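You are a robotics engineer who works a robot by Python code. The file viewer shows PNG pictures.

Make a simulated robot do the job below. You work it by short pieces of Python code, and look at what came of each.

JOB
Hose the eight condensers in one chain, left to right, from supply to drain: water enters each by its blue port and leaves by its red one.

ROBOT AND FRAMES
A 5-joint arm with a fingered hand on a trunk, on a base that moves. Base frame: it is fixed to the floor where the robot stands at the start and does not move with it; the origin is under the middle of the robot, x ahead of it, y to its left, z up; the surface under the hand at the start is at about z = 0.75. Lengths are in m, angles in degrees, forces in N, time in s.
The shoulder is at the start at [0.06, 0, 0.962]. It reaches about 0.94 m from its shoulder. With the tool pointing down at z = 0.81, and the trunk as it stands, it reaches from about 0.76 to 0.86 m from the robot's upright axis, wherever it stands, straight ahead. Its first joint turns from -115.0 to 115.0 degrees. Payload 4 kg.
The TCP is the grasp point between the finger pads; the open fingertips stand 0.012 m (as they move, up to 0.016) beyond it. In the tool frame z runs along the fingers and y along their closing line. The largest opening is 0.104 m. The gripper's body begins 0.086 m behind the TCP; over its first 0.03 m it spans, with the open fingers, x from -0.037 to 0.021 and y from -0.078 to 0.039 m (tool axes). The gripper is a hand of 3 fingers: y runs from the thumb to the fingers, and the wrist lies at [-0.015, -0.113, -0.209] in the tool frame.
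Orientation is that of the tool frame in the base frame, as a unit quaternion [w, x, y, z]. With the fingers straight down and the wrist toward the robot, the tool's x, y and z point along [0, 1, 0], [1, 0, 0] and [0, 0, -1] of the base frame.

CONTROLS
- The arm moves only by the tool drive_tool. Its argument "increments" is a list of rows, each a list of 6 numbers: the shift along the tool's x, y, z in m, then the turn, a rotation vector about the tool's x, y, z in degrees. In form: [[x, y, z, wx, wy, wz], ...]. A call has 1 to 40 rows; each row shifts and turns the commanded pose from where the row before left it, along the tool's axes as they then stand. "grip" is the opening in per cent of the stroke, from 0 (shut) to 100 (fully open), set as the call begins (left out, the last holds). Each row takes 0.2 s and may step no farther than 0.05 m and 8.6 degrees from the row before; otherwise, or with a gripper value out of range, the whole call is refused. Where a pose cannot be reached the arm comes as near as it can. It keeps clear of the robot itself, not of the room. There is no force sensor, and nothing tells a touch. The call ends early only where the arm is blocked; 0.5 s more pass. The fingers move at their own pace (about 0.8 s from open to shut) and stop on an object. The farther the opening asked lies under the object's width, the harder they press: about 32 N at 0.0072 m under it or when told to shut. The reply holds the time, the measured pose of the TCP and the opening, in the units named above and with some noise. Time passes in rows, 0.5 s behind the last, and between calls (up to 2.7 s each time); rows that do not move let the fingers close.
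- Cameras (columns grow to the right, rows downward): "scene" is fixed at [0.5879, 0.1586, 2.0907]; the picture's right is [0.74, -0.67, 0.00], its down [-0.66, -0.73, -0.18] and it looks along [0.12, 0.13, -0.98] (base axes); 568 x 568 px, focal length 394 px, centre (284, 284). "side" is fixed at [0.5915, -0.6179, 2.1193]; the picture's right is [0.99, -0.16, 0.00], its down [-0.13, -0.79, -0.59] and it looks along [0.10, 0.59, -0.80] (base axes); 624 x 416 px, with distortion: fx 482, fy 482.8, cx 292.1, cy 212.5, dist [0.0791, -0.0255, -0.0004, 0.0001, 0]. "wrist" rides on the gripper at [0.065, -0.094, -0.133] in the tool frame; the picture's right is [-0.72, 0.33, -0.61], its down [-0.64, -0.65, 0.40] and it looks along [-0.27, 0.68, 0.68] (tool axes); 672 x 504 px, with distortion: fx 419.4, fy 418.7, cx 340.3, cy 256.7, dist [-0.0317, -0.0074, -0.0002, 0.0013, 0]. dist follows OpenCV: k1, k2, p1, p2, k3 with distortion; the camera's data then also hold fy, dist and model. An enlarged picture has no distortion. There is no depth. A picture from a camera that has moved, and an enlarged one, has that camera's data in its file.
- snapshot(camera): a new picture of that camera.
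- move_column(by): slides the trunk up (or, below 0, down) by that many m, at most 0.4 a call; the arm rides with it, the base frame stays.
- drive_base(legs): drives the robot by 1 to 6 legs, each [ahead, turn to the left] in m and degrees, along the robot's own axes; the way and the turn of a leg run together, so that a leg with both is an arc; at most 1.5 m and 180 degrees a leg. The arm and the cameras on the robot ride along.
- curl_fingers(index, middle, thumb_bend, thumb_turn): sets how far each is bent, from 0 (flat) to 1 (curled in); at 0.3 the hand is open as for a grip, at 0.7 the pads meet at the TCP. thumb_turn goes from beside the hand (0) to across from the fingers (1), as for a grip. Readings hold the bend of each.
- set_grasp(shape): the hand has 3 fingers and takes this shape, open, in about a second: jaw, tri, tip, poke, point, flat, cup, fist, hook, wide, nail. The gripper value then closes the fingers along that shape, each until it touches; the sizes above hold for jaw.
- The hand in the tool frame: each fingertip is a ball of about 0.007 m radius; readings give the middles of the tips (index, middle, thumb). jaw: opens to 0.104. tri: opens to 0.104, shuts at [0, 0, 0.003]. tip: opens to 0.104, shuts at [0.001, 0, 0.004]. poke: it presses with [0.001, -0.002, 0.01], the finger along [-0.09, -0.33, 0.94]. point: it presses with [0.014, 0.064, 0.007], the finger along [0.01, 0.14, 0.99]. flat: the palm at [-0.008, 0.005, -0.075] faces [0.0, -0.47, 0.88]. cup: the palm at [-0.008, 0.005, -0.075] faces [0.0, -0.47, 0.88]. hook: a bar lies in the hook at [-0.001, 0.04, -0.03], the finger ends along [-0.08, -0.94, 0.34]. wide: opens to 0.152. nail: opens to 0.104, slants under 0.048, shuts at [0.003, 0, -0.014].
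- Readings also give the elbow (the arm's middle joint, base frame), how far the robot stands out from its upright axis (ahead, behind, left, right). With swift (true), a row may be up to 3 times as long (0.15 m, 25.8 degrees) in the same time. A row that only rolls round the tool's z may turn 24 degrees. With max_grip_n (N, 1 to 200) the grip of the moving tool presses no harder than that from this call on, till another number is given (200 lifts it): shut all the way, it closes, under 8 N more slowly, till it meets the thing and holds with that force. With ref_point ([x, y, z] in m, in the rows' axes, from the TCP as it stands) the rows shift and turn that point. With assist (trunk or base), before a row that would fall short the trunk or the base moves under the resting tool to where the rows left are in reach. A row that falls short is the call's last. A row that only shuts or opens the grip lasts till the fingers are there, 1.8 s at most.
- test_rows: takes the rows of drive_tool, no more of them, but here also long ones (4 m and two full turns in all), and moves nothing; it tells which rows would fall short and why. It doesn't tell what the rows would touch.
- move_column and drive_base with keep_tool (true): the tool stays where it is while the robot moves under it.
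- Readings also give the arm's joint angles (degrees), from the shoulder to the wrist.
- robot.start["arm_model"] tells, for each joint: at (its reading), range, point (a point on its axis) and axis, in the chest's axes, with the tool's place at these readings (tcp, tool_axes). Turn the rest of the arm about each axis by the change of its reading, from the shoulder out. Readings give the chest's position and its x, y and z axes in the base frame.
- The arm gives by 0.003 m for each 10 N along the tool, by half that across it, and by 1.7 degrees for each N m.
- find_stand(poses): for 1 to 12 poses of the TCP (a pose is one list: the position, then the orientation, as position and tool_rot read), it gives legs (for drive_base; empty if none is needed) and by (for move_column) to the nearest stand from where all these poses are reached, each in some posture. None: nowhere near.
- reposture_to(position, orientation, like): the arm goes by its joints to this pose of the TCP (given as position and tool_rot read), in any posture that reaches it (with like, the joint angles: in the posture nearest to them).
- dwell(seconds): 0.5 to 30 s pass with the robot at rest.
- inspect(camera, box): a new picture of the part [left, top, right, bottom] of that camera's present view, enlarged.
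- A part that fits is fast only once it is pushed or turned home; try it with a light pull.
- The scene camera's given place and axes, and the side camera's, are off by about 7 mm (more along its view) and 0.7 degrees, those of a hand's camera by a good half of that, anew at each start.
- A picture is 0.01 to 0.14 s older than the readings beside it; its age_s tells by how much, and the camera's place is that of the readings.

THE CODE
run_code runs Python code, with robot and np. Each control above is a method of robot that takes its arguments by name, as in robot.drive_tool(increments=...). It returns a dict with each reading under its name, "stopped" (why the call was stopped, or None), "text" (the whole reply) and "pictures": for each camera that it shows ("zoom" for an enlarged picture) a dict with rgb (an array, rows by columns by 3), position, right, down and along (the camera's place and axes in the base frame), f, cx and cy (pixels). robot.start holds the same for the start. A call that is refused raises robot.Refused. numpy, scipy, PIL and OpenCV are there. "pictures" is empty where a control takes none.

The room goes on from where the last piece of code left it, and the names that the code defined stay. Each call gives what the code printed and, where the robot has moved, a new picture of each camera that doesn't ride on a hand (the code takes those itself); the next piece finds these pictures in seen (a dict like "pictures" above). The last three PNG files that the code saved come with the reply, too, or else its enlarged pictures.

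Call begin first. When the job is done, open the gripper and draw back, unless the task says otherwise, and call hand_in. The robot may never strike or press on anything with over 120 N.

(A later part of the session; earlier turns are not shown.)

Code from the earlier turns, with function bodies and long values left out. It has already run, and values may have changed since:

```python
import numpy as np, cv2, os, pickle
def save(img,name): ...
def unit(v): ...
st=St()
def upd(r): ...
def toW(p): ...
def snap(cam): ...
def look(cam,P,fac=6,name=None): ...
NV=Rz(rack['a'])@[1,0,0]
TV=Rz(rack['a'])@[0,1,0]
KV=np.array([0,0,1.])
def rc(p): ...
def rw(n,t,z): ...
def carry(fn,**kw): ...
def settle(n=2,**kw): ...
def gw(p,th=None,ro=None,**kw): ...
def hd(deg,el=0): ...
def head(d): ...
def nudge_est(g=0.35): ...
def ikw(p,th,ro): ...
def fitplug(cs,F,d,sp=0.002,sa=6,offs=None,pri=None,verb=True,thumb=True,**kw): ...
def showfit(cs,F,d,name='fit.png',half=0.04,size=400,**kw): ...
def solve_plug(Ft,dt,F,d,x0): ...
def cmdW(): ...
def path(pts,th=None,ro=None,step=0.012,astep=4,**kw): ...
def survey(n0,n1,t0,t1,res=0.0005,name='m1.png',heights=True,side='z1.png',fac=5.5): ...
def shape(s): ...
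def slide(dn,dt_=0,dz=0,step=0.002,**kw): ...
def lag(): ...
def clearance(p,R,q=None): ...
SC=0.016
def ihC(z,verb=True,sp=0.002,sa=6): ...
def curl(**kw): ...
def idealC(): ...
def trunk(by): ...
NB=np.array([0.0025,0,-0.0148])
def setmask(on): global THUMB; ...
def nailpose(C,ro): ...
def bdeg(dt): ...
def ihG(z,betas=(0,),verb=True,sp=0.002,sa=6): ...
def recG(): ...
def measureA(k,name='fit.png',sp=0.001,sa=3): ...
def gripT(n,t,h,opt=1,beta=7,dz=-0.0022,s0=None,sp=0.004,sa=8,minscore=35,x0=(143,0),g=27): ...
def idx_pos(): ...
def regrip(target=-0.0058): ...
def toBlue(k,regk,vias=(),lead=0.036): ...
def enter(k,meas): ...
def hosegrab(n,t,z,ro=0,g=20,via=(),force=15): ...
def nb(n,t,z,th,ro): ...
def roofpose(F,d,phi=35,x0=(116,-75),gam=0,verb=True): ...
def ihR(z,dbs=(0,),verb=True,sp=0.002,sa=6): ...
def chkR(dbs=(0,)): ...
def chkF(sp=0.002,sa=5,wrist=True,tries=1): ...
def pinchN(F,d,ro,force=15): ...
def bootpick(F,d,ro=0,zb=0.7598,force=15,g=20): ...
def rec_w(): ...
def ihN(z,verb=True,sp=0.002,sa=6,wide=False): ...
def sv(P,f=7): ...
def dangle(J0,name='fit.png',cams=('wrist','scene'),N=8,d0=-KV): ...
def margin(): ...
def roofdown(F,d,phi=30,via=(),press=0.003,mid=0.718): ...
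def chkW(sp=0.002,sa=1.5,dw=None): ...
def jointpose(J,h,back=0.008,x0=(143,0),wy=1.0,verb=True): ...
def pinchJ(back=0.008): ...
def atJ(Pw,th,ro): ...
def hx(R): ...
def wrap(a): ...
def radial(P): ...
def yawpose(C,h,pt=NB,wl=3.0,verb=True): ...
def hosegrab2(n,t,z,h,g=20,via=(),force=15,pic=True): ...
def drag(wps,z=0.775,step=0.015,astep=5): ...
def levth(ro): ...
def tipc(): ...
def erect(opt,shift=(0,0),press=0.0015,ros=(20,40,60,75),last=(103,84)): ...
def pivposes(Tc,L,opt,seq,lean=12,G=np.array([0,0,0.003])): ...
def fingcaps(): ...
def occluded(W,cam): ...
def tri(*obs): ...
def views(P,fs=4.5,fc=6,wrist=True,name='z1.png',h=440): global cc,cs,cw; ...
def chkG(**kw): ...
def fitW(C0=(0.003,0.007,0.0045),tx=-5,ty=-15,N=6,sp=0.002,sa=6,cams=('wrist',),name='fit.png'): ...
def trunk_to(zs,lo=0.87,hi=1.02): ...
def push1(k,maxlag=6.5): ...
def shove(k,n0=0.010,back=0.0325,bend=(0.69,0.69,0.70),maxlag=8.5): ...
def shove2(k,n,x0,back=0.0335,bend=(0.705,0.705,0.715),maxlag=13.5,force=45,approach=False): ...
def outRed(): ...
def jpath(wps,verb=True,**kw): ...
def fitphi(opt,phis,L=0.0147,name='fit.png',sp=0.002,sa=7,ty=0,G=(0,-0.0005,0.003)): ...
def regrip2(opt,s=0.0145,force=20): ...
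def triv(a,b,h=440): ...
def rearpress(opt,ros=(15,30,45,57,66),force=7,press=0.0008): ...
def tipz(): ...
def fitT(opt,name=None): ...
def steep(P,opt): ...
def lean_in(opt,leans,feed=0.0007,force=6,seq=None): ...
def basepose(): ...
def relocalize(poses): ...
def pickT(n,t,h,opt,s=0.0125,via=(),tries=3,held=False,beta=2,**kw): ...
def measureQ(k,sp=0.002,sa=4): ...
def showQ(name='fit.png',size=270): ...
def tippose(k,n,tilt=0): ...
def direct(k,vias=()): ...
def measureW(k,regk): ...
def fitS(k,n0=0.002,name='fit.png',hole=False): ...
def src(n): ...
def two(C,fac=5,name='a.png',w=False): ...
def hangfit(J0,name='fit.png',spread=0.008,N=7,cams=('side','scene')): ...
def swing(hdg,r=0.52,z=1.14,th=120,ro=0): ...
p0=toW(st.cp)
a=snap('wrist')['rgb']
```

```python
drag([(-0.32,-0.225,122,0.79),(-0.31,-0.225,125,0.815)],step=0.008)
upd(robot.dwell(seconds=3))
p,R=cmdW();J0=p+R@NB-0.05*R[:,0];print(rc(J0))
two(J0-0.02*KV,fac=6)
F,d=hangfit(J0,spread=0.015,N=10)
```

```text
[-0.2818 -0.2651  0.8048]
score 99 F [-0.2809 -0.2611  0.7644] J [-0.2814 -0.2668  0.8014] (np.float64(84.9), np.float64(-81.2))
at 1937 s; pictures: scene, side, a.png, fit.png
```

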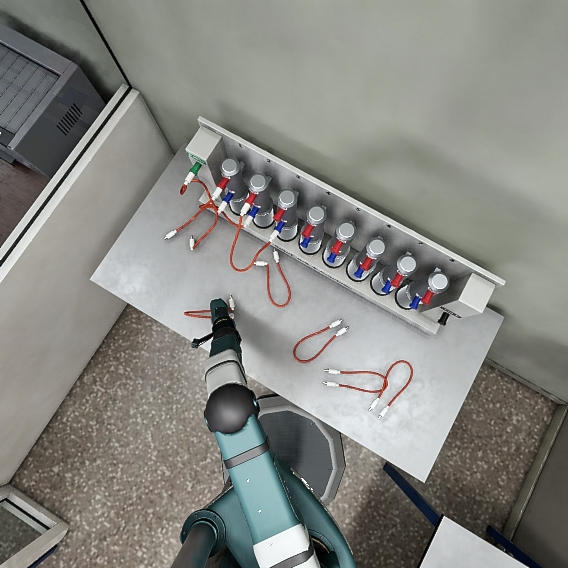

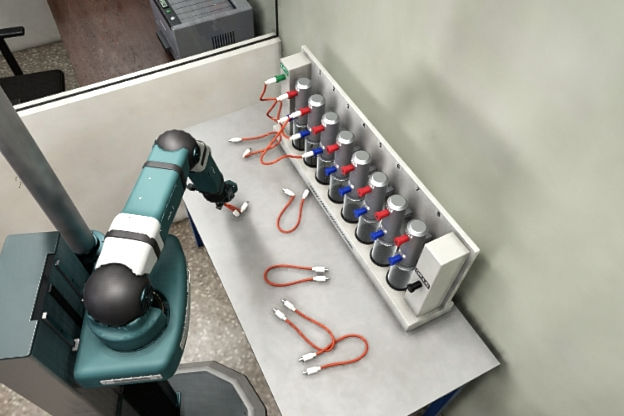

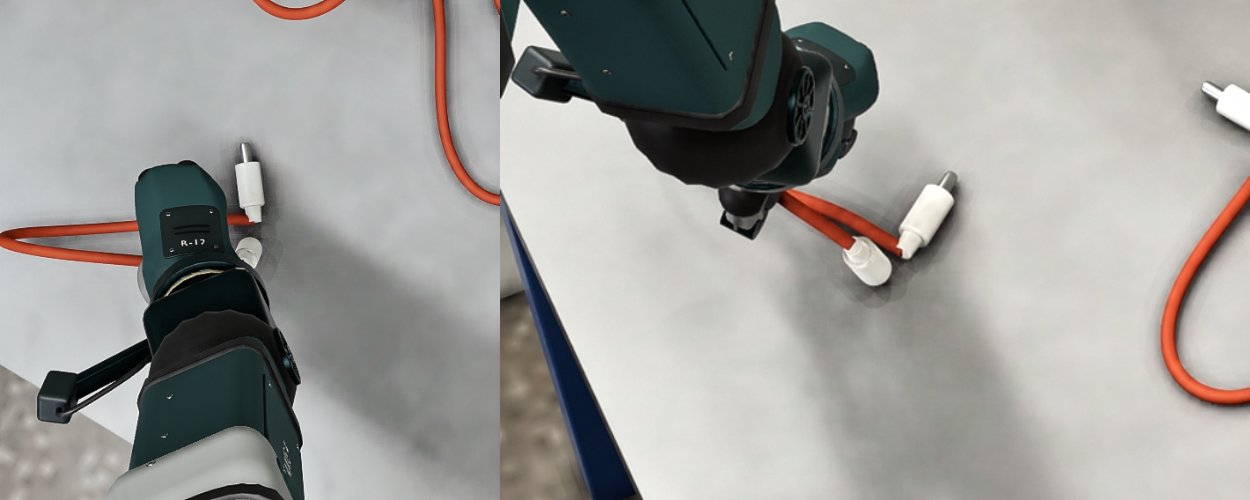

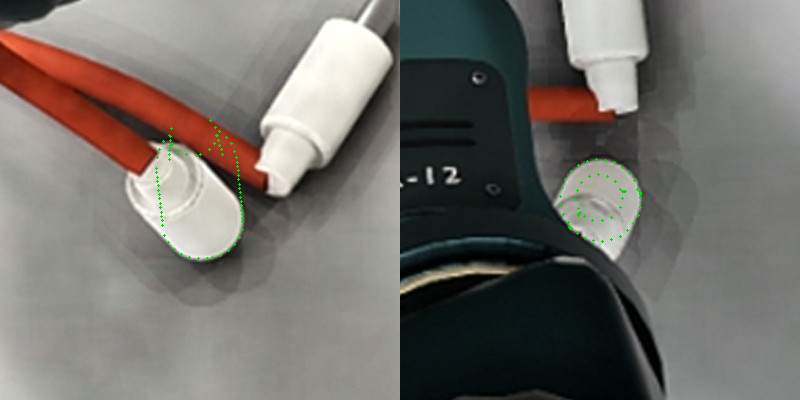

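```python
drag([(-0.33,-0.24,118,0.795),(-0.335,-0.245,112,0.762)],step=0.008)
drag([(-0.32,-0.22,108,0.762)],step=0.008)
def letgo(up=0.06):
    p,R=cmdW();z=(p+R@NB)[2];slide(0,0,0.7585-z,step=0.004);settle(2,grip=8,max_grip_n=7);settle(2,grip=22);slide(0,0,up,step=0.015)
letgo()
path([(rw(-0.25,-0.45,0.95),135,0)],step=0.03,astep=7)
survey(-0.44,-0.14,-0.35,0.0,side=None)
```

```text
at 1949 s; pictures: scene, side, m1.png
```

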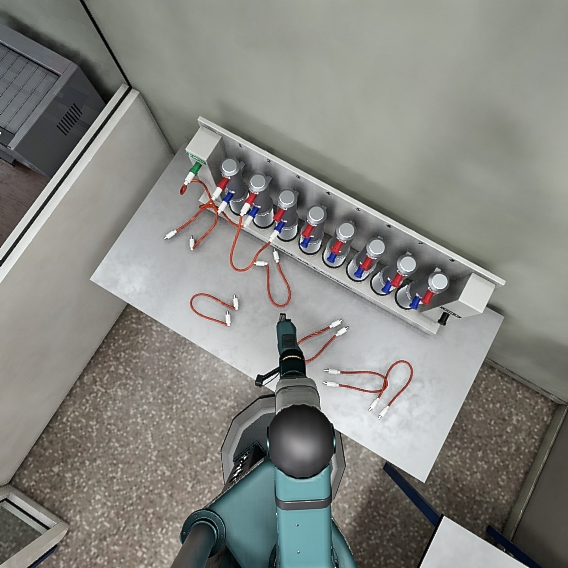

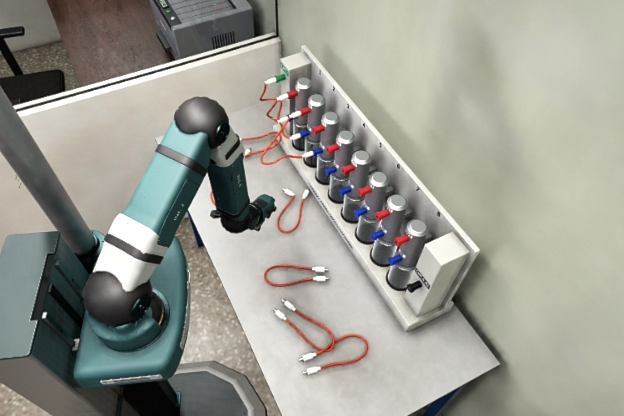

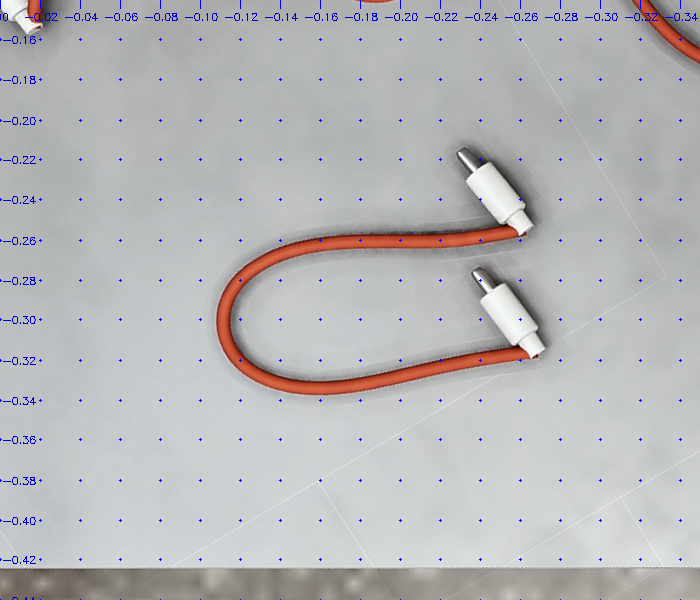

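```python
def basemove(tsh,nsh=-0.635,hend=-20):
    c,h,s=basepose();swing(np.clip(radial(toW(st.cp)),-5,40))
    v=np.array([nsh-0.06*np.cos(np.radians(hend))-c[0],tsh-0.06*np.sin(np.radians(hend))-c[1]]);dist=np.linalg.norm(v);a=np.degrees(np.arctan2(v[1],v[0]))
    if v[1]>0: a-=180;dist=-dist
    swing(h+45)
    carry(robot.drive_base,legs=[[0,float(wrap(a-h))/1.035]]);c,h,s=basepose()
    if abs(wrap(a-h))*abs(dist)>0.9: carry(robot.drive_base,legs=[[0,float(wrap(a-h))]]);c,h,s=basepose()
    carry(robot.drive_base,legs=[[float(dist),0],[0,float(hend-h)/1.02]]);basepose()
path([(rw(-0.2,-0.47,1.14),120,0)],step=0.03,astep=7)
basemove(-0.15)
```

```text
chest [-0.7031 -0.7038  1.3217] heading -21.5 shoulder [-0.6473 -0.7258  1.3217]
chest [-0.7031 -0.7038  1.3217] heading -21.5 shoulder [-0.6473 -0.7258  1.3217]
chest [-0.7027 -0.7035  1.3217] heading -21.5 shoulder [-0.6469 -0.7255  1.3217]
chest [-0.7028 -0.7037  1.3217] heading -89.0 shoulder [-0.7018 -0.7637  1.3217]
chest [-0.7045 -0.705   1.3199] heading -91.3 shoulder [-0.7059 -0.765   1.3198]
chest [-0.6888 -0.1419  1.3216] heading -20.4 shoulder [-0.6326 -0.1627  1.3216]
at 1962 s; pictures: scene, side
```

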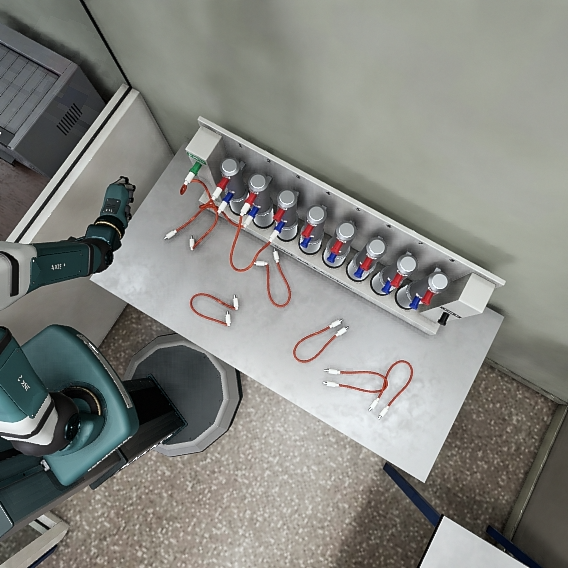

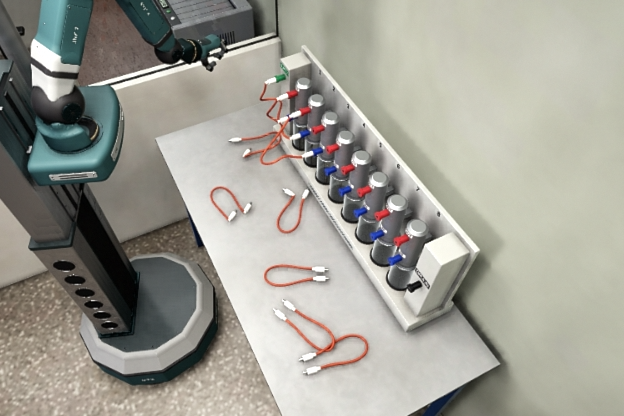

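```python
swing(-30)
relocalize([(-0.18,-0.42,1.02,127),(-0.18,-0.56,1.02,127),(-0.2,-0.36,1.04,125)])
basepose()
shape('jaw');settle(2,grip=27)
for t in (-0.45,-0.52,-0.58):
  for ov in (0.02,0.025,0.03):
    F=rw(-0.424-ov,t,0.7525-0.0375)
    p,th,ro,q,ok=solve_plug(*idealC(),F,-KV,(143,0));print(t,ov,round(radial(F)),round(th),round(ro),q.round(),ok,clearance(p,ikw(p,th,ro)[0],q))
```

```text
chest [-0.6888 -0.1419  1.3216] heading -20.4 shoulder [-0.6326 -0.1627  1.3216]
holes ['b4', 'b5', 'r5', 'b6', 'r6']
T [0.0022 0.0024 0.0005 0.2269] cost 0.5 views 1 tcp shift mm [-10.6  -2.6  -0.1] base [-0.6981 -0.1387  1.3215]
holes ['b6', 'r6', 'b7', 'r7', 'b8', 'r8']
T [ 0.0019  0.002  -0.0001  0.22  ] cost 2.9 views 2 tcp shift mm [-0.3 -0.5 -0.6] base [-0.6984 -0.1391  1.3209]
holes ['b4', 'r4', 'b5', 'r5']
T [ 0.0019  0.0018 -0.0002  0.2349] cost 3.1 views 3 tcp shift mm [-0.1 -0.  -0.1] base [-0.6986 -0.1391  1.3208]
chest [-0.6986 -0.1391  1.3208] heading -20.7 shoulder [-0.6425 -0.1602  1.3208]
-0.45 0.02 -56 143 0 [ 37.  90.   0. 113.   0. -60.   0.] True (0.0208, 'hand[10, -18, -22]', 'table')
-0.45 0.025 -56 143 0 [ 38.  90.   0. 113.   0. -60.   0.] True (0.0254, 'hand[10, -18, -22]', 'table')
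-0.45 0.03 -57 143 0 [ 39.  90.   0. 114.   0. -61.   0.] True (0.03, 'hand[10, -18, -22]', 'table')
-0.52 0.02 -61 143 0 [ 42.  88.   0. 105.   0. -50.   0.] True (0.019, 'hand[10, -18, -22]', 'table')
-0.52 0.025 -62 143 0 [ 43.  88.   0. 106.   0. -50.   0.] True (0.0236, 'hand[10, -18, -22]', 'table')
-0.52 0.03 -62 143 0 [ 44.  88.   0. 106.   0. -51.   0.] True (0.0282, 'hand[10, -18, -22]', 'table')
-0.58 0.02 -65 143 0 [ 46.  87.   0.  97.   0. -41.   0.] True (0.0179, 'hand[10, -18, -22]', 'table')
-0.58 0.025 -65 143 0 [ 46.  87.   0.  98.   0. -42.   0.] True (0.0224, 'hand[10, -18, -22]', 'table')
-0.58 0.03 -66 143 0 [ 47.  87.   0.  98.   0. -42.   0.] True (0.0271, 'hand[10, -18, -22]', 'table')
at 1976 s; pictures: scene, side, 3132_zoom.png, 3133_zoom.png, 3134_zoom.png
```

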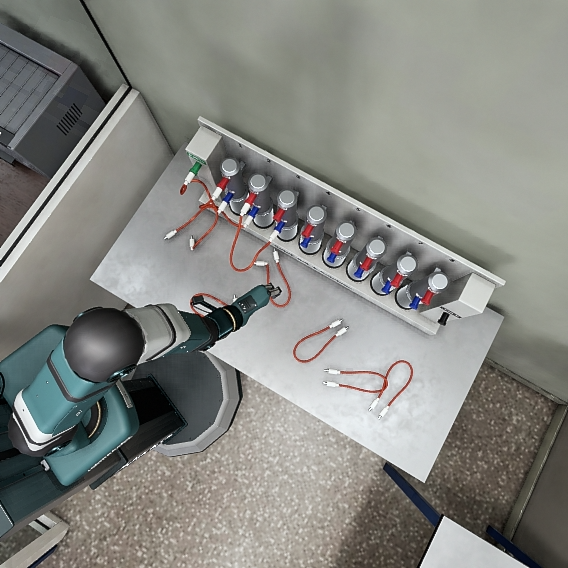

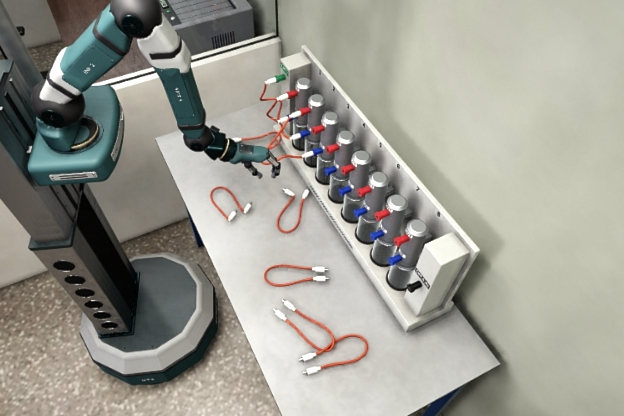

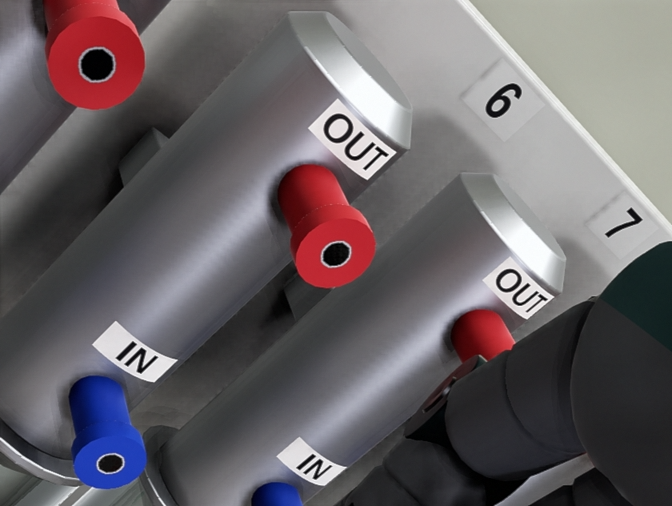

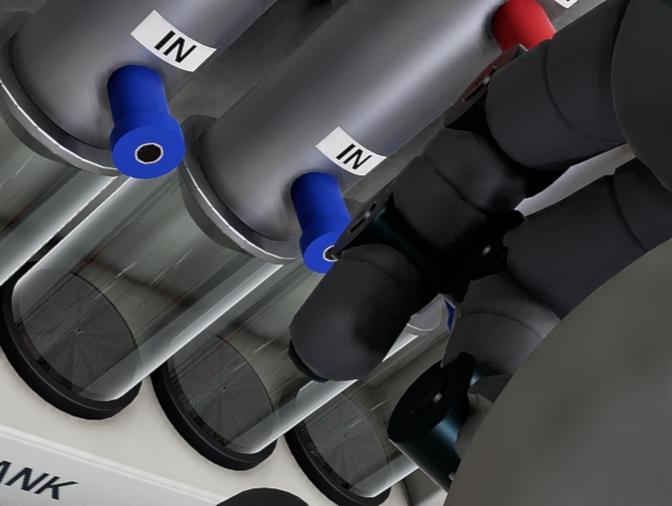

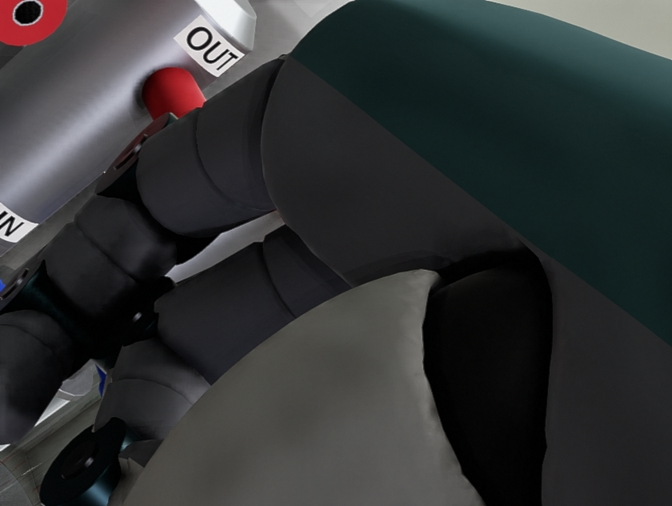

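```python
ok=hosegrab2(-0.3265,-0.209,0.7535,98,via=[(rw(-0.31,-0.36,0.95),140,0),(rw(-0.325,-0.23,0.86),143,0)],force=18)
print(ok)
if ok:
    drag([(-0.33,-0.27,80),(-0.335,-0.37,58),(-0.35,-0.45,42),(-0.385,-0.48,36)],z=0.764,step=0.016)
    print(st.tips*1e3);two(rw(-0.40,-0.48,0.76))
```

```text
rel 17 th 141 ro -22 x el -14 y el -0 hx 98 [-11.  91. 118. -68.] True (0.0046, 'hand[6, -32, -14]', 'table')
lag 0.5 [-0.6  1.1  1.9]
gap 0.0 [[4.2, 4.8, -12.5], [-7.9, -1.8, -57.9], [2.3, -11.2, -13.6]]
True
[[  4.2   4.8 -12.5]
 [ -7.3  -2.  -59.1]
 [  1.8 -11.2 -14.2]]
at 1992 s; pictures: scene, side, w.png, a.png
```

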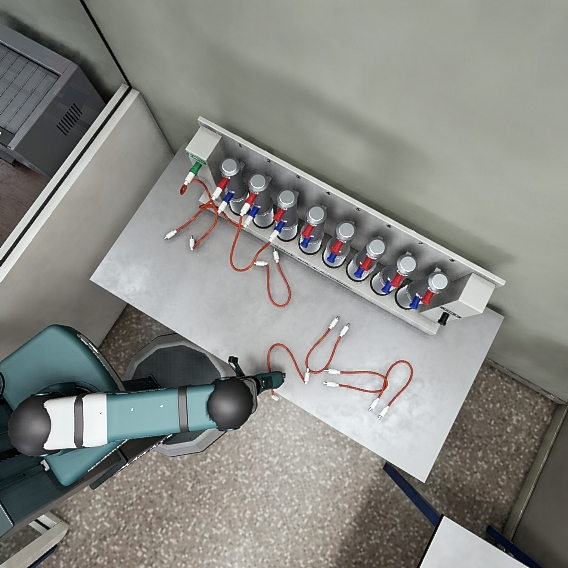

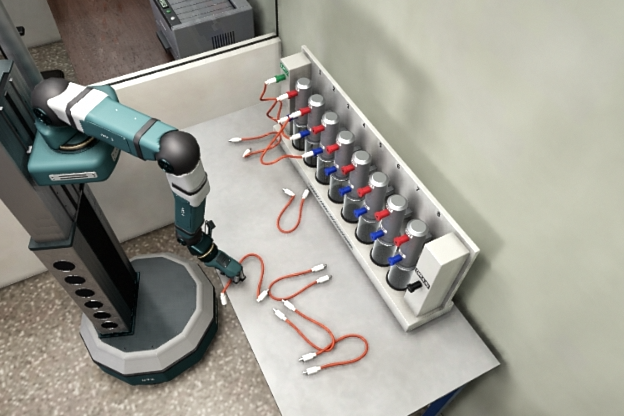

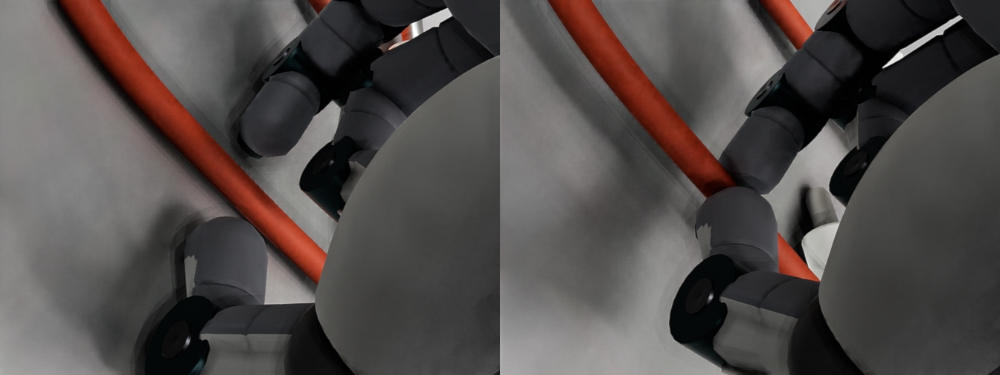

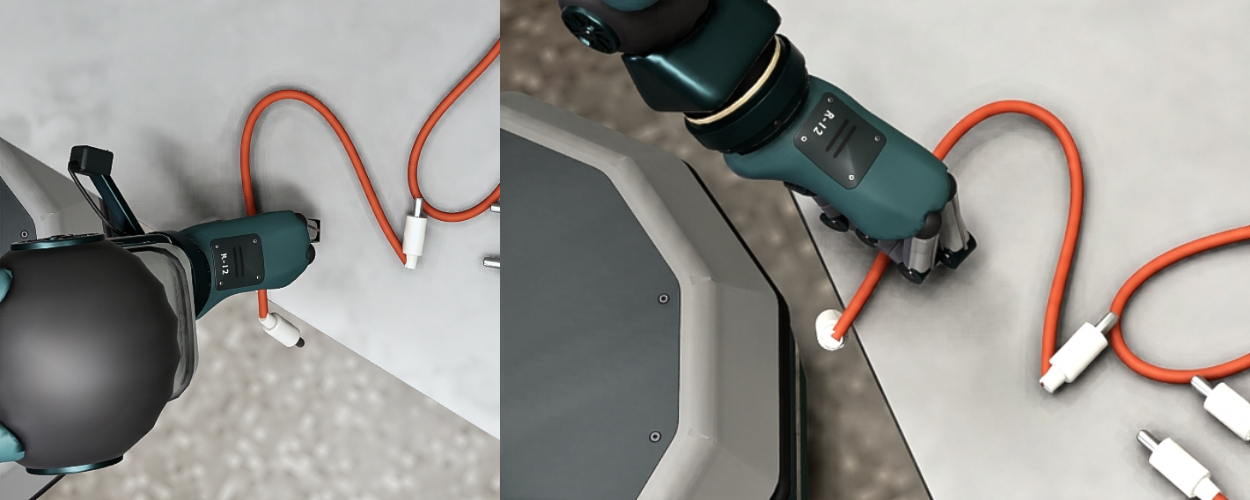

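```python
drag([(-0.415,-0.475,34),(-0.432,-0.47,34)],z=0.762,step=0.008)
drag([(-0.400,-0.50,36)],z=0.760,step=0.008)
upd(robot.dwell(seconds=4))
p,R=cmdW();J0=p+R@NB-0.06*R[:,0];J0[2]=0.756;print(rc(J0))
two(rw(-0.40,-0.50,0.76))
F,d=hangfit(J0,spread=0.012,N=10)
```

```text
[-0.4485 -0.5352  0.756 ]
score 126 F [-0.4539 -0.5322  0.7152] J [-0.4542 -0.5325  0.7527] (np.float64(47.3), np.float64(-89.5))
at 2002 s; pictures: scene, side, a.png, fit.png
```

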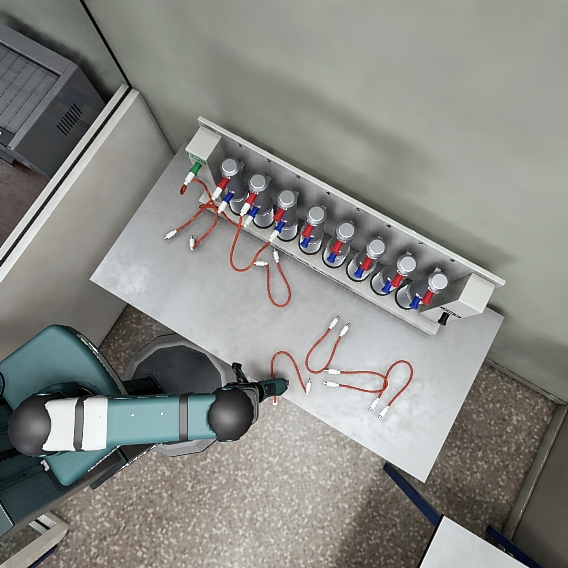

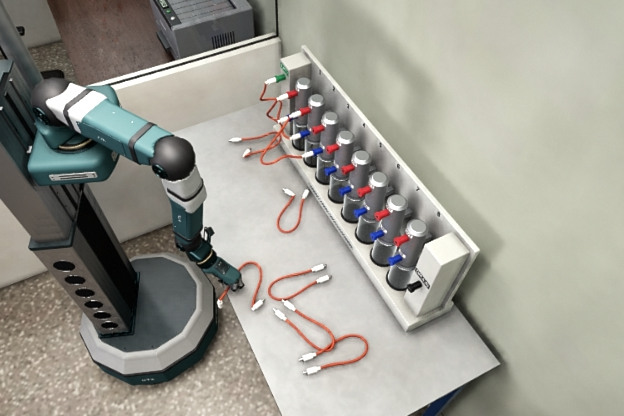

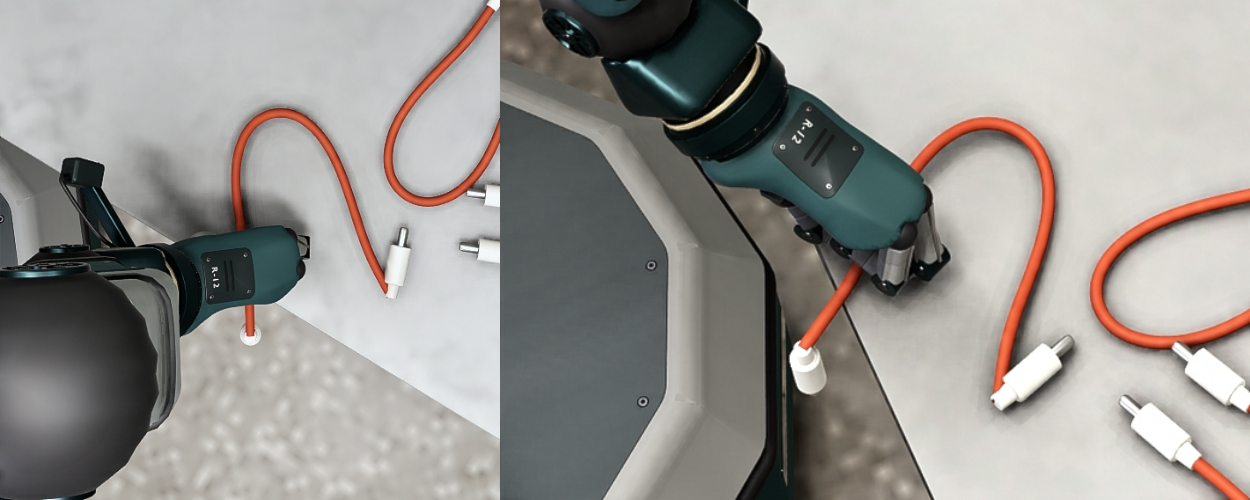

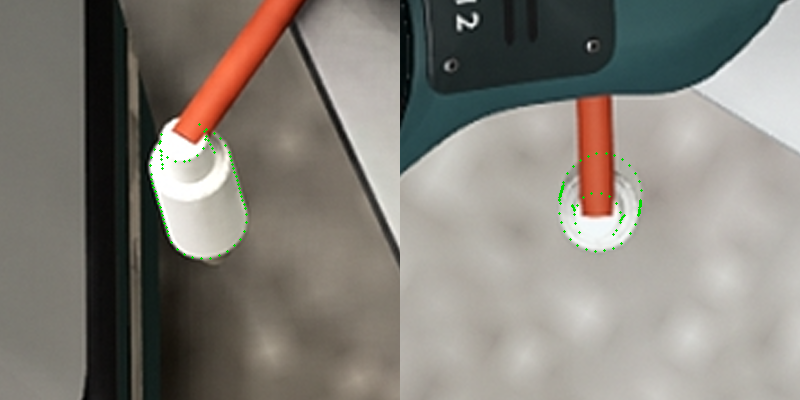

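```python
slide(0.004,-0.015,0,step=0.004)
p,R=cmdW();z=(p+R@NB)[2];slide(0,0,0.7585-z,step=0.004);settle(2,grip=8,max_grip_n=7);settle(2,grip=20)
a=look('side',rw(-0.40,-0.52,0.76),5)['rgb']
upd(robot.dwell(seconds=1.5))
b=look('side',rw(-0.40,-0.52,0.76),5)['rgb'];save(np.hstack([a,b]),'a.png')
```

```text
at 2007 s; pictures: scene, side, a.png
```

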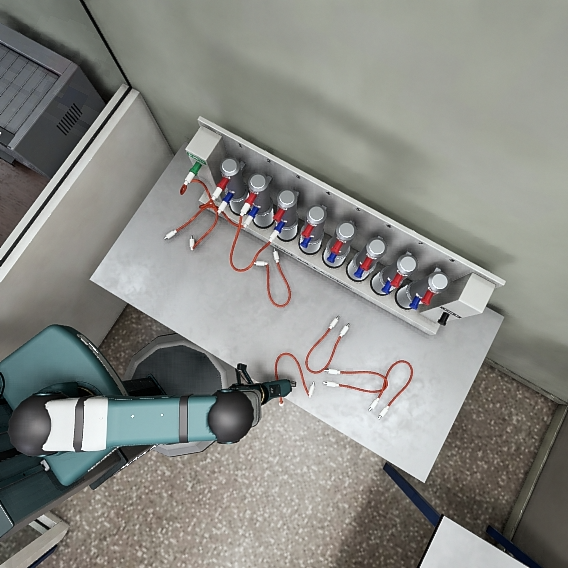

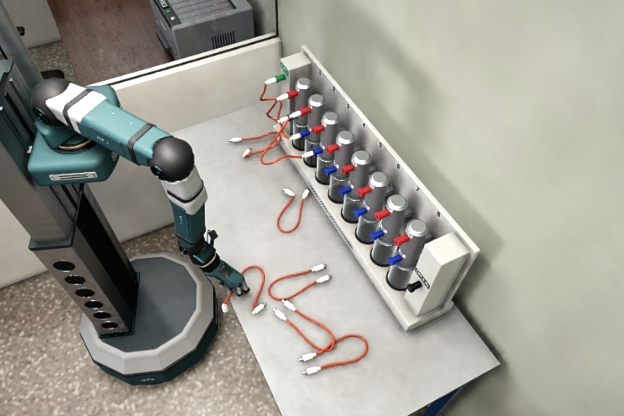

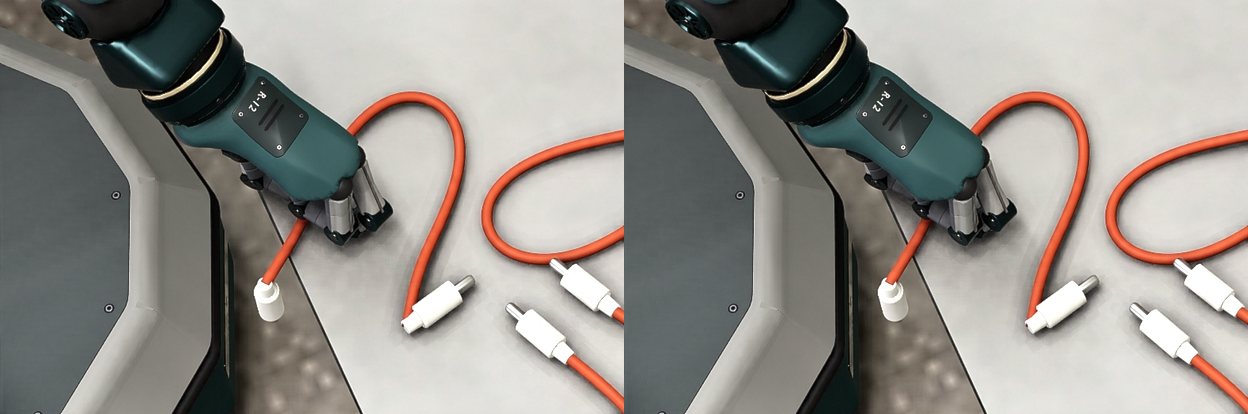

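```python
slide(0,0,0.06,step=0.012);shape('jaw');settle(3,grip=26,max_grip_n=18);setmask(True);st.occ=False
F,d=hangfit(rw(-0.450,-0.547,0.752),spread=0.008,N=10)
def edge_hover(F,d=-KV,g=26):
    gp,gth,gro,q_,ok=solve_plug(*idealC(),F,d,(143,0));pre=gp-0.045*d
    path([(pre+0.015*KV,gth,gro),pre],step=0.015,astep=6,grip=g);settle(1);nudge_est(0.4)
    z=look('wrist',F-0.012*d,3.2);z['wmin']=75
    F1,d1=fitplug([z],F,d,0.002,3,thumb=False,verb=False);s1=st.score;showfit([z],F1,d1,'fit2.png')
    v=unit(F-z['position']);e=F1-F;print('wrist score %.0f'%s1,'diff',(np.array([e@NV,e@TV,e[2]])*1e3).round(1),'depth %.1f'%(e@v*1e3),head(d1))
    e=e-v*e[2]/v[2];print('shift',(np.array([e@NV,e@TV])*1e3).round(1),(st.tips*1e3).round(1).tolist())
    return F+e
Fg=edge_hover(F)
```

```text
score 119 F [-0.4463 -0.5519  0.7169] J [-0.4464 -0.5519  0.7544] (np.float64(-17.6), np.float64(-89.9))
wrist score 54 diff [ 0.1 -0.1  0.6] depth -0.5 (np.float64(-96.8), np.float64(-89.8))
shift [ 0.  -0.4] [[5.6, 20.3, 4.7], [-10.7, 21.4, 4.0], [0.1, -20.2, 3.1]]
at 2014 s; pictures: scene, side, fit.png, fit2.png
```

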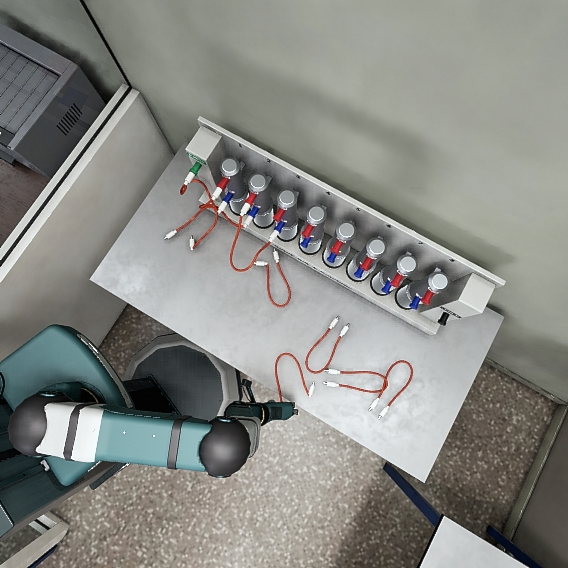

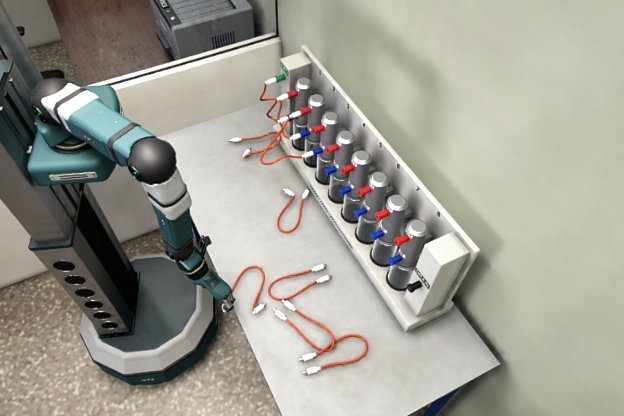

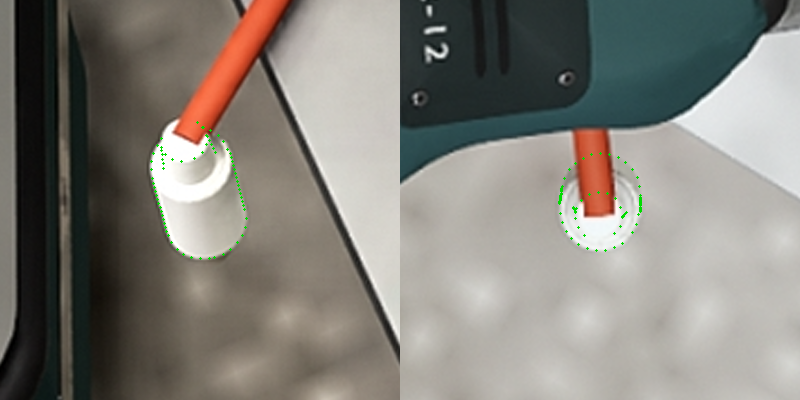

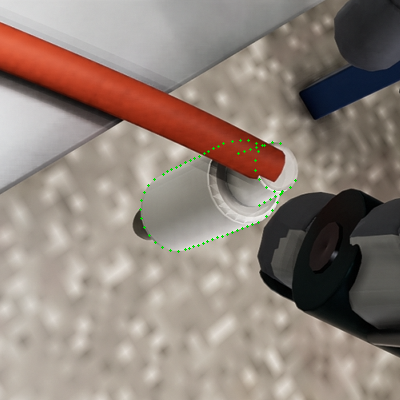

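```python
def edge_down(Fg,d=-KV):
    ov=-0.424-rc(Fg)[0];sh=float(np.clip(0.0245-ov,0,0.003))
    st.Ft,st.dt=idealC();gp,gth,gro,q_,ok=solve_plug(st.Ft,st.dt,Fg-sh*NV,d,(143,0));st.gp=gp
    settle(1,grip=23);l0=lag()[0];gw(gp+0.015*KV,gth,gro,step=0.007,verb=False);l1=lag()[0];gw(gp,step=0.005,verb=False);print('lag',l0,l1,lag()[0])
    z0=rec_w();Ft,dt=ihC(z0);showfit([z0],*z0['fit'],'fit2.png');C=Ft-SC*dt
    if st.score<25 or abs(C[0])>0.0045 or abs(C[1])>0.004: raise ValueError('off centre')
    st.Ft,st.dt=Ft,dt
def close3(force=18):
    settle(1,max_grip_n=force);curl(index=0.66,middle=0.66);curl(thumb_bend=0.73)
edge_down(Fg);close3()
fitW(C0=(-0.002,0.002,0.0035),tx=0,ty=0,N=4)
```

```text
lag [-1.   0.4  1.6] [-0.4  0.2  0.8] [-2.1  0.1  1.7]
  t 2016.8 score 48 C [3.6 2.  4.6] tilt x 0.5 y -0.5 tips [[5.8, 18.7, 3.6], [-11.4, 18.3, 3.8], [0.1, -20.3, 2.3]] gap 0.0249
   curl {'index': 0.66, 'middle': 0.66} [0.65, 0.66, 0.61, 1.0] [[5.6, 13.3, 4.1], [-11.5, 12.3, 3.8], [0.1, -20.3, 2.3]] gap 0.0189 None
   curl {'thumb_bend': 0.73} [0.59, 0.65, 0.71, 1.0] [[7.2, 18.8, 6.5], [-11.0, 13.0, 3.7], [-2.0, -4.3, 1.4]] gap 0.0102 None
score 42 C [-0.1  5.   3.5] tilt x -7.4 y -10.3 tip [-0.452  -0.5536  0.7037] [[7.2, 18.8, 6.5], [-11.0, 13.0, 3.7], [-2.0, -4.3, 1.4]]
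   inside 1.7 mm, to index 15.9 middle 13.5 thumb 9.7, middle ahead 0.5, pinch behind face 16.3
at 2020 s; pictures: scene, side, fit2.png, fit.png
```

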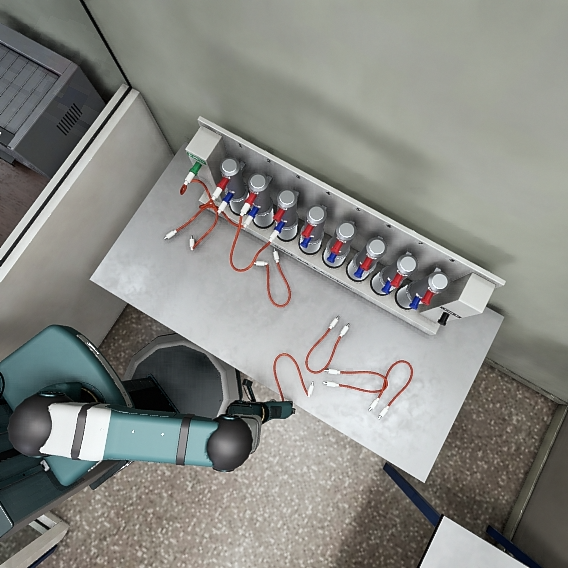

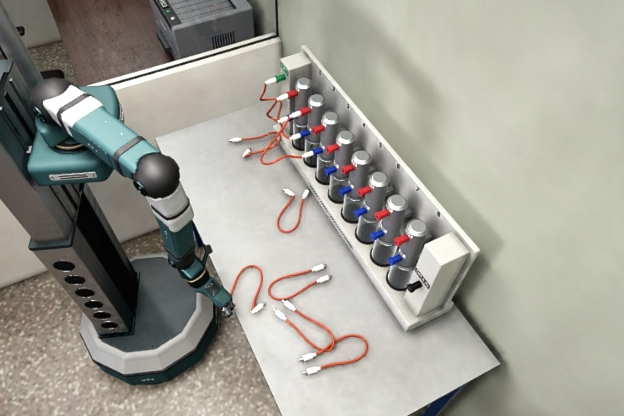

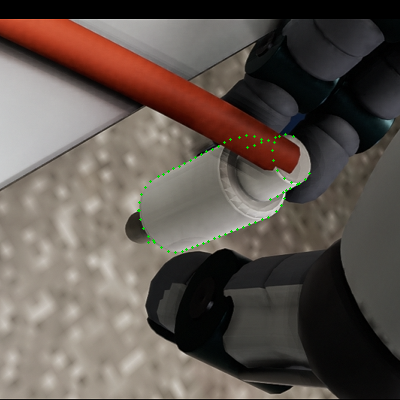

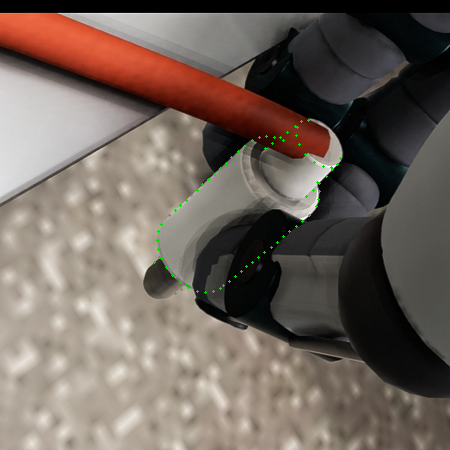

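```python
slide(-0.006,0,0,step=0.003)
curl(thumb_bend=0.61);curl(index=0.63,middle=0.63)
st.Ft,st.dt=idealC();st.Ft=st.Ft+[0.002,0.002,0]
z0=rec_w();Ft,dt=ihC(z0);C=Ft-SC*dt;p,R=cmdW();print(rc(p+R@(Ft-0.0375*dt)))
e=C-np.array([-0.0025,0.001,C[2]]);gw(p+R@e,step=0.003,verb=False);settle(2)
st.Ft,st.dt=Ft-e,dt;z0=rec_w();Ft,dt=ihC(z0);showfit([z0],*z0['fit'],'fit2.png');print(lag())
```

```text
curl {'thumb_bend': 0.61} [0.57, 0.67, 0.64, 1.0] [[7.4, 21.0, 6.0], [-9.8, 11.9, 2.7], [-2.7, -15.5, 3.2]] gap 0.0241 None
   curl {'index': 0.63, 'middle': 0.63} [0.63, 0.64, 0.64, 1.0] [[5.8, 15.7, 4.7], [-10.1, 16.1, 4.6], [-2.7, -15.5, 3.2]] gap 0.0187 None
  t 2022.1 score 33 C [1.7 1.9 1.9] tilt x -10.1 y -14.9 tips [[5.8, 15.7, 4.7], [-10.1, 16.1, 4.6], [-2.7, -15.5, 3.2]] gap 0.0187
[-0.4462 -0.5568  0.755 ]
  t 2023.5 score 46 C [-0.8  2.6  2.1] tilt x -6.4 y -15.9 tips [[5.8, 15.7, 4.7], [-10.1, 16.1, 4.6], [-2.7, -19.2, 3.4]] gap 0.0214
(array([-2.3, -0.4,  1.3]), array([0.2, 0.1, 0.2]))
at 2024 s; pictures: scene, side, fit2.png
```

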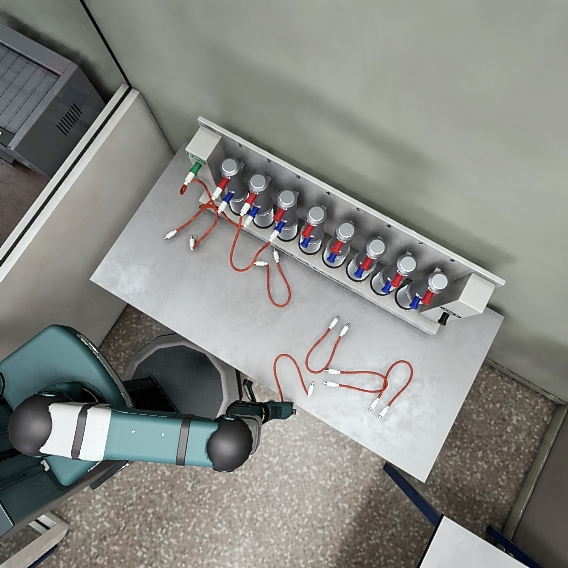

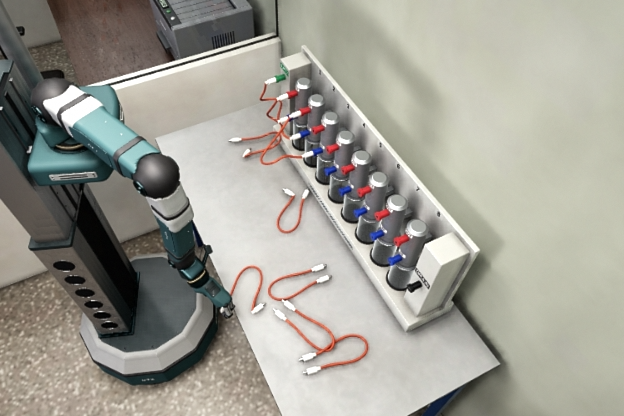

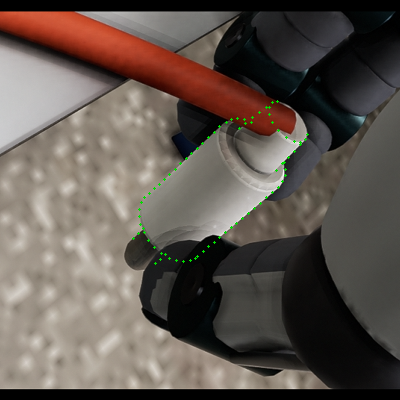

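```python
p,R=cmdW();e=np.array([0.0025,0.0055,0]);gw(p+R@e,step=0.003,verb=False);settle(3)
st.Ft,st.dt=idealC();st.Ft=st.Ft+[-0.001,0.002,-0.001];z0=rec_w();Ft,dt=ihC(z0);showfit([z0],*z0['fit'],'fit2.png');print(lag())
curl(index=0.66,middle=0.66);curl(thumb_bend=0.73)
fitW(C0=(-0.002,0.003,0.003),tx=0,ty=-8,N=5,cams=('wrist','side'))
```

```text
t 2025.6 score 46 C [-0.8  4.   3.5] tilt x -4.2 y -7.8 tips [[5.8, 17.2, 5.0], [-10.1, 16.1, 4.6], [-2.7, -19.2, 3.4]] gap 0.0222
(array([-4.5,  2.4,  1.1]), array([0.2, 0.2, 0.7]))
   curl {'index': 0.66, 'middle': 0.66} [0.61, 0.66, 0.62, 1.0] [[5.8, 17.2, 5.0], [-10.8, 13.2, 3.9], [-2.7, -19.2, 3.4]] gap 0.0222 None
   curl {'thumb_bend': 0.73} [0.57, 0.66, 0.72, 1.0] [[6.4, 21.6, 5.0], [-11.5, 10.8, 4.0], [-0.1, -3.6, 2.4]] gap 0.01 None
score 59 C [-0.3  4.5  2.4] tilt x 1.0 y -14.5 tip [-0.4466 -0.5526  0.705 ] [[6.4, 21.6, 5.0], [-11.5, 10.8, 4.0], [-0.1, -3.6, 2.4]]
   inside 2.2 mm, to index 18.5 middle 12.9 thumb 7.9, middle ahead -0.4, pinch behind face 15.8
at 2028 s; pictures: scene, side, fit2.png, fit.png
```

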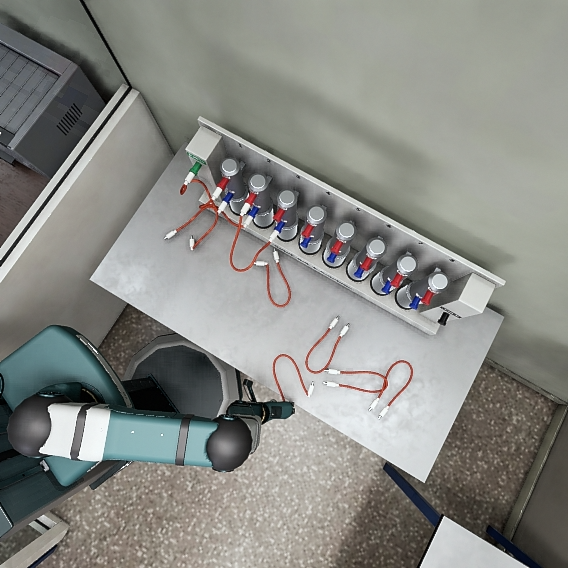

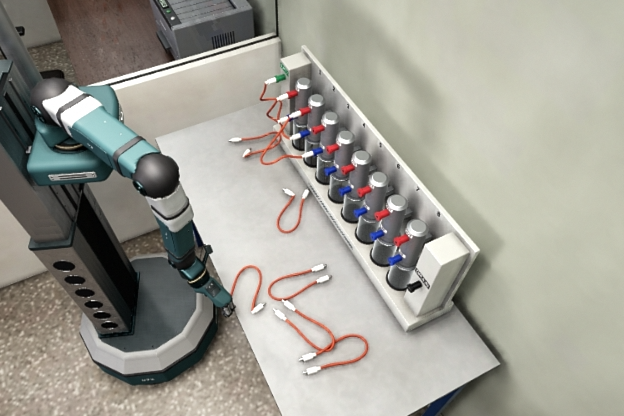

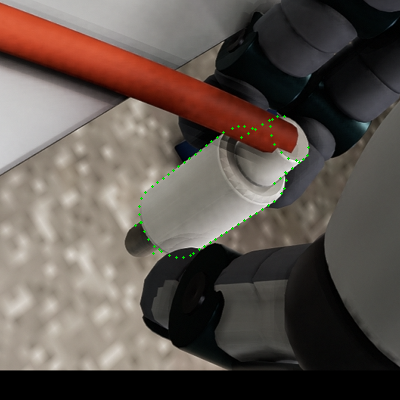

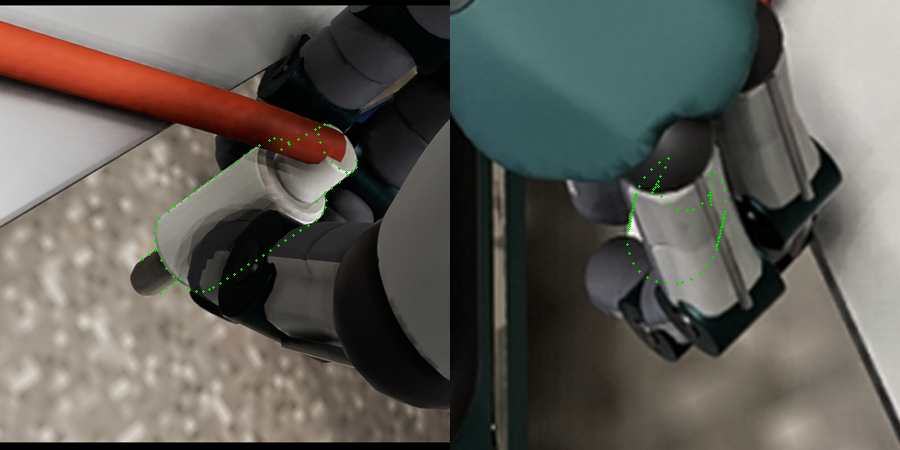

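```python
slide(-0.007,0,0,step=0.003);print(lag()[0],(st.tips*1e3).round(1).tolist())
slide(0,0,0.06,step=0.008);print((st.tips*1e3).round(1).tolist())
slide(0.06,0.02,0.01,step=0.012)
st.occ=True
fitW(C0=(-0.001,0.005,0.003),tx=0,ty=-12,N=5,cams=('wrist','side'))
```

```text
[-0.6  0.7  0.9] [[6.9, 22.8, 5.2], [-12.0, 21.3, 6.5], [-1.3, -5.2, 1.9]]
[[7.9, 24.6, 6.5], [-10.5, 12.1, 4.0], [0.0, -1.9, 0.8]]
score 10 C [-1.1  4.2  1.6] tilt x 8.5 y -10.2 tip [-0.3903 -0.5327  0.7756] [[7.9, 24.6, 6.5], [-10.5, 12.1, 4.0], [0.0, -1.9, 0.8]]
   inside 2.7 mm, to index 22.7 middle 12.5 thumb 6.2, middle ahead -1.9, pinch behind face 14.6
at 2033 s; pictures: scene, side, fit.png
```

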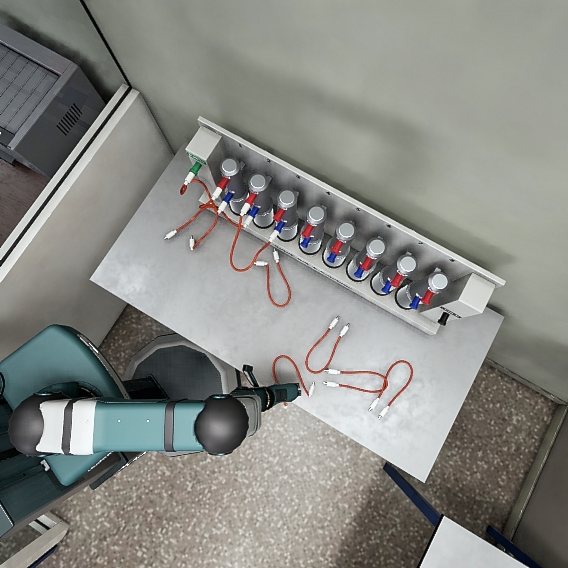

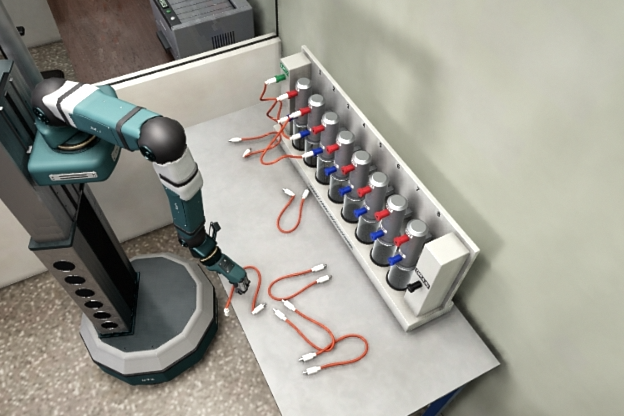

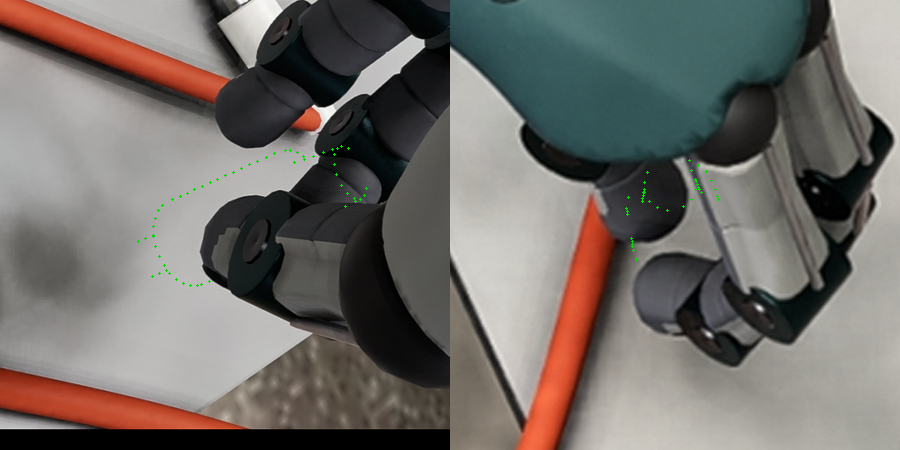

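```python
st.occ=False
shape('jaw');settle(3,grip=26,max_grip_n=18)
two(rw(-0.40,-0.53,0.76))
F,d=hangfit(rw(-0.456,-0.553,0.752),spread=0.012,N=10)
```

```text
score 109 F [-0.4452 -0.5675  0.7173] J [-0.4453 -0.5673  0.7548] (np.float64(-58.3), np.float64(-89.8))
at 2036 s; pictures: scene, side, a.png, fit.png
```

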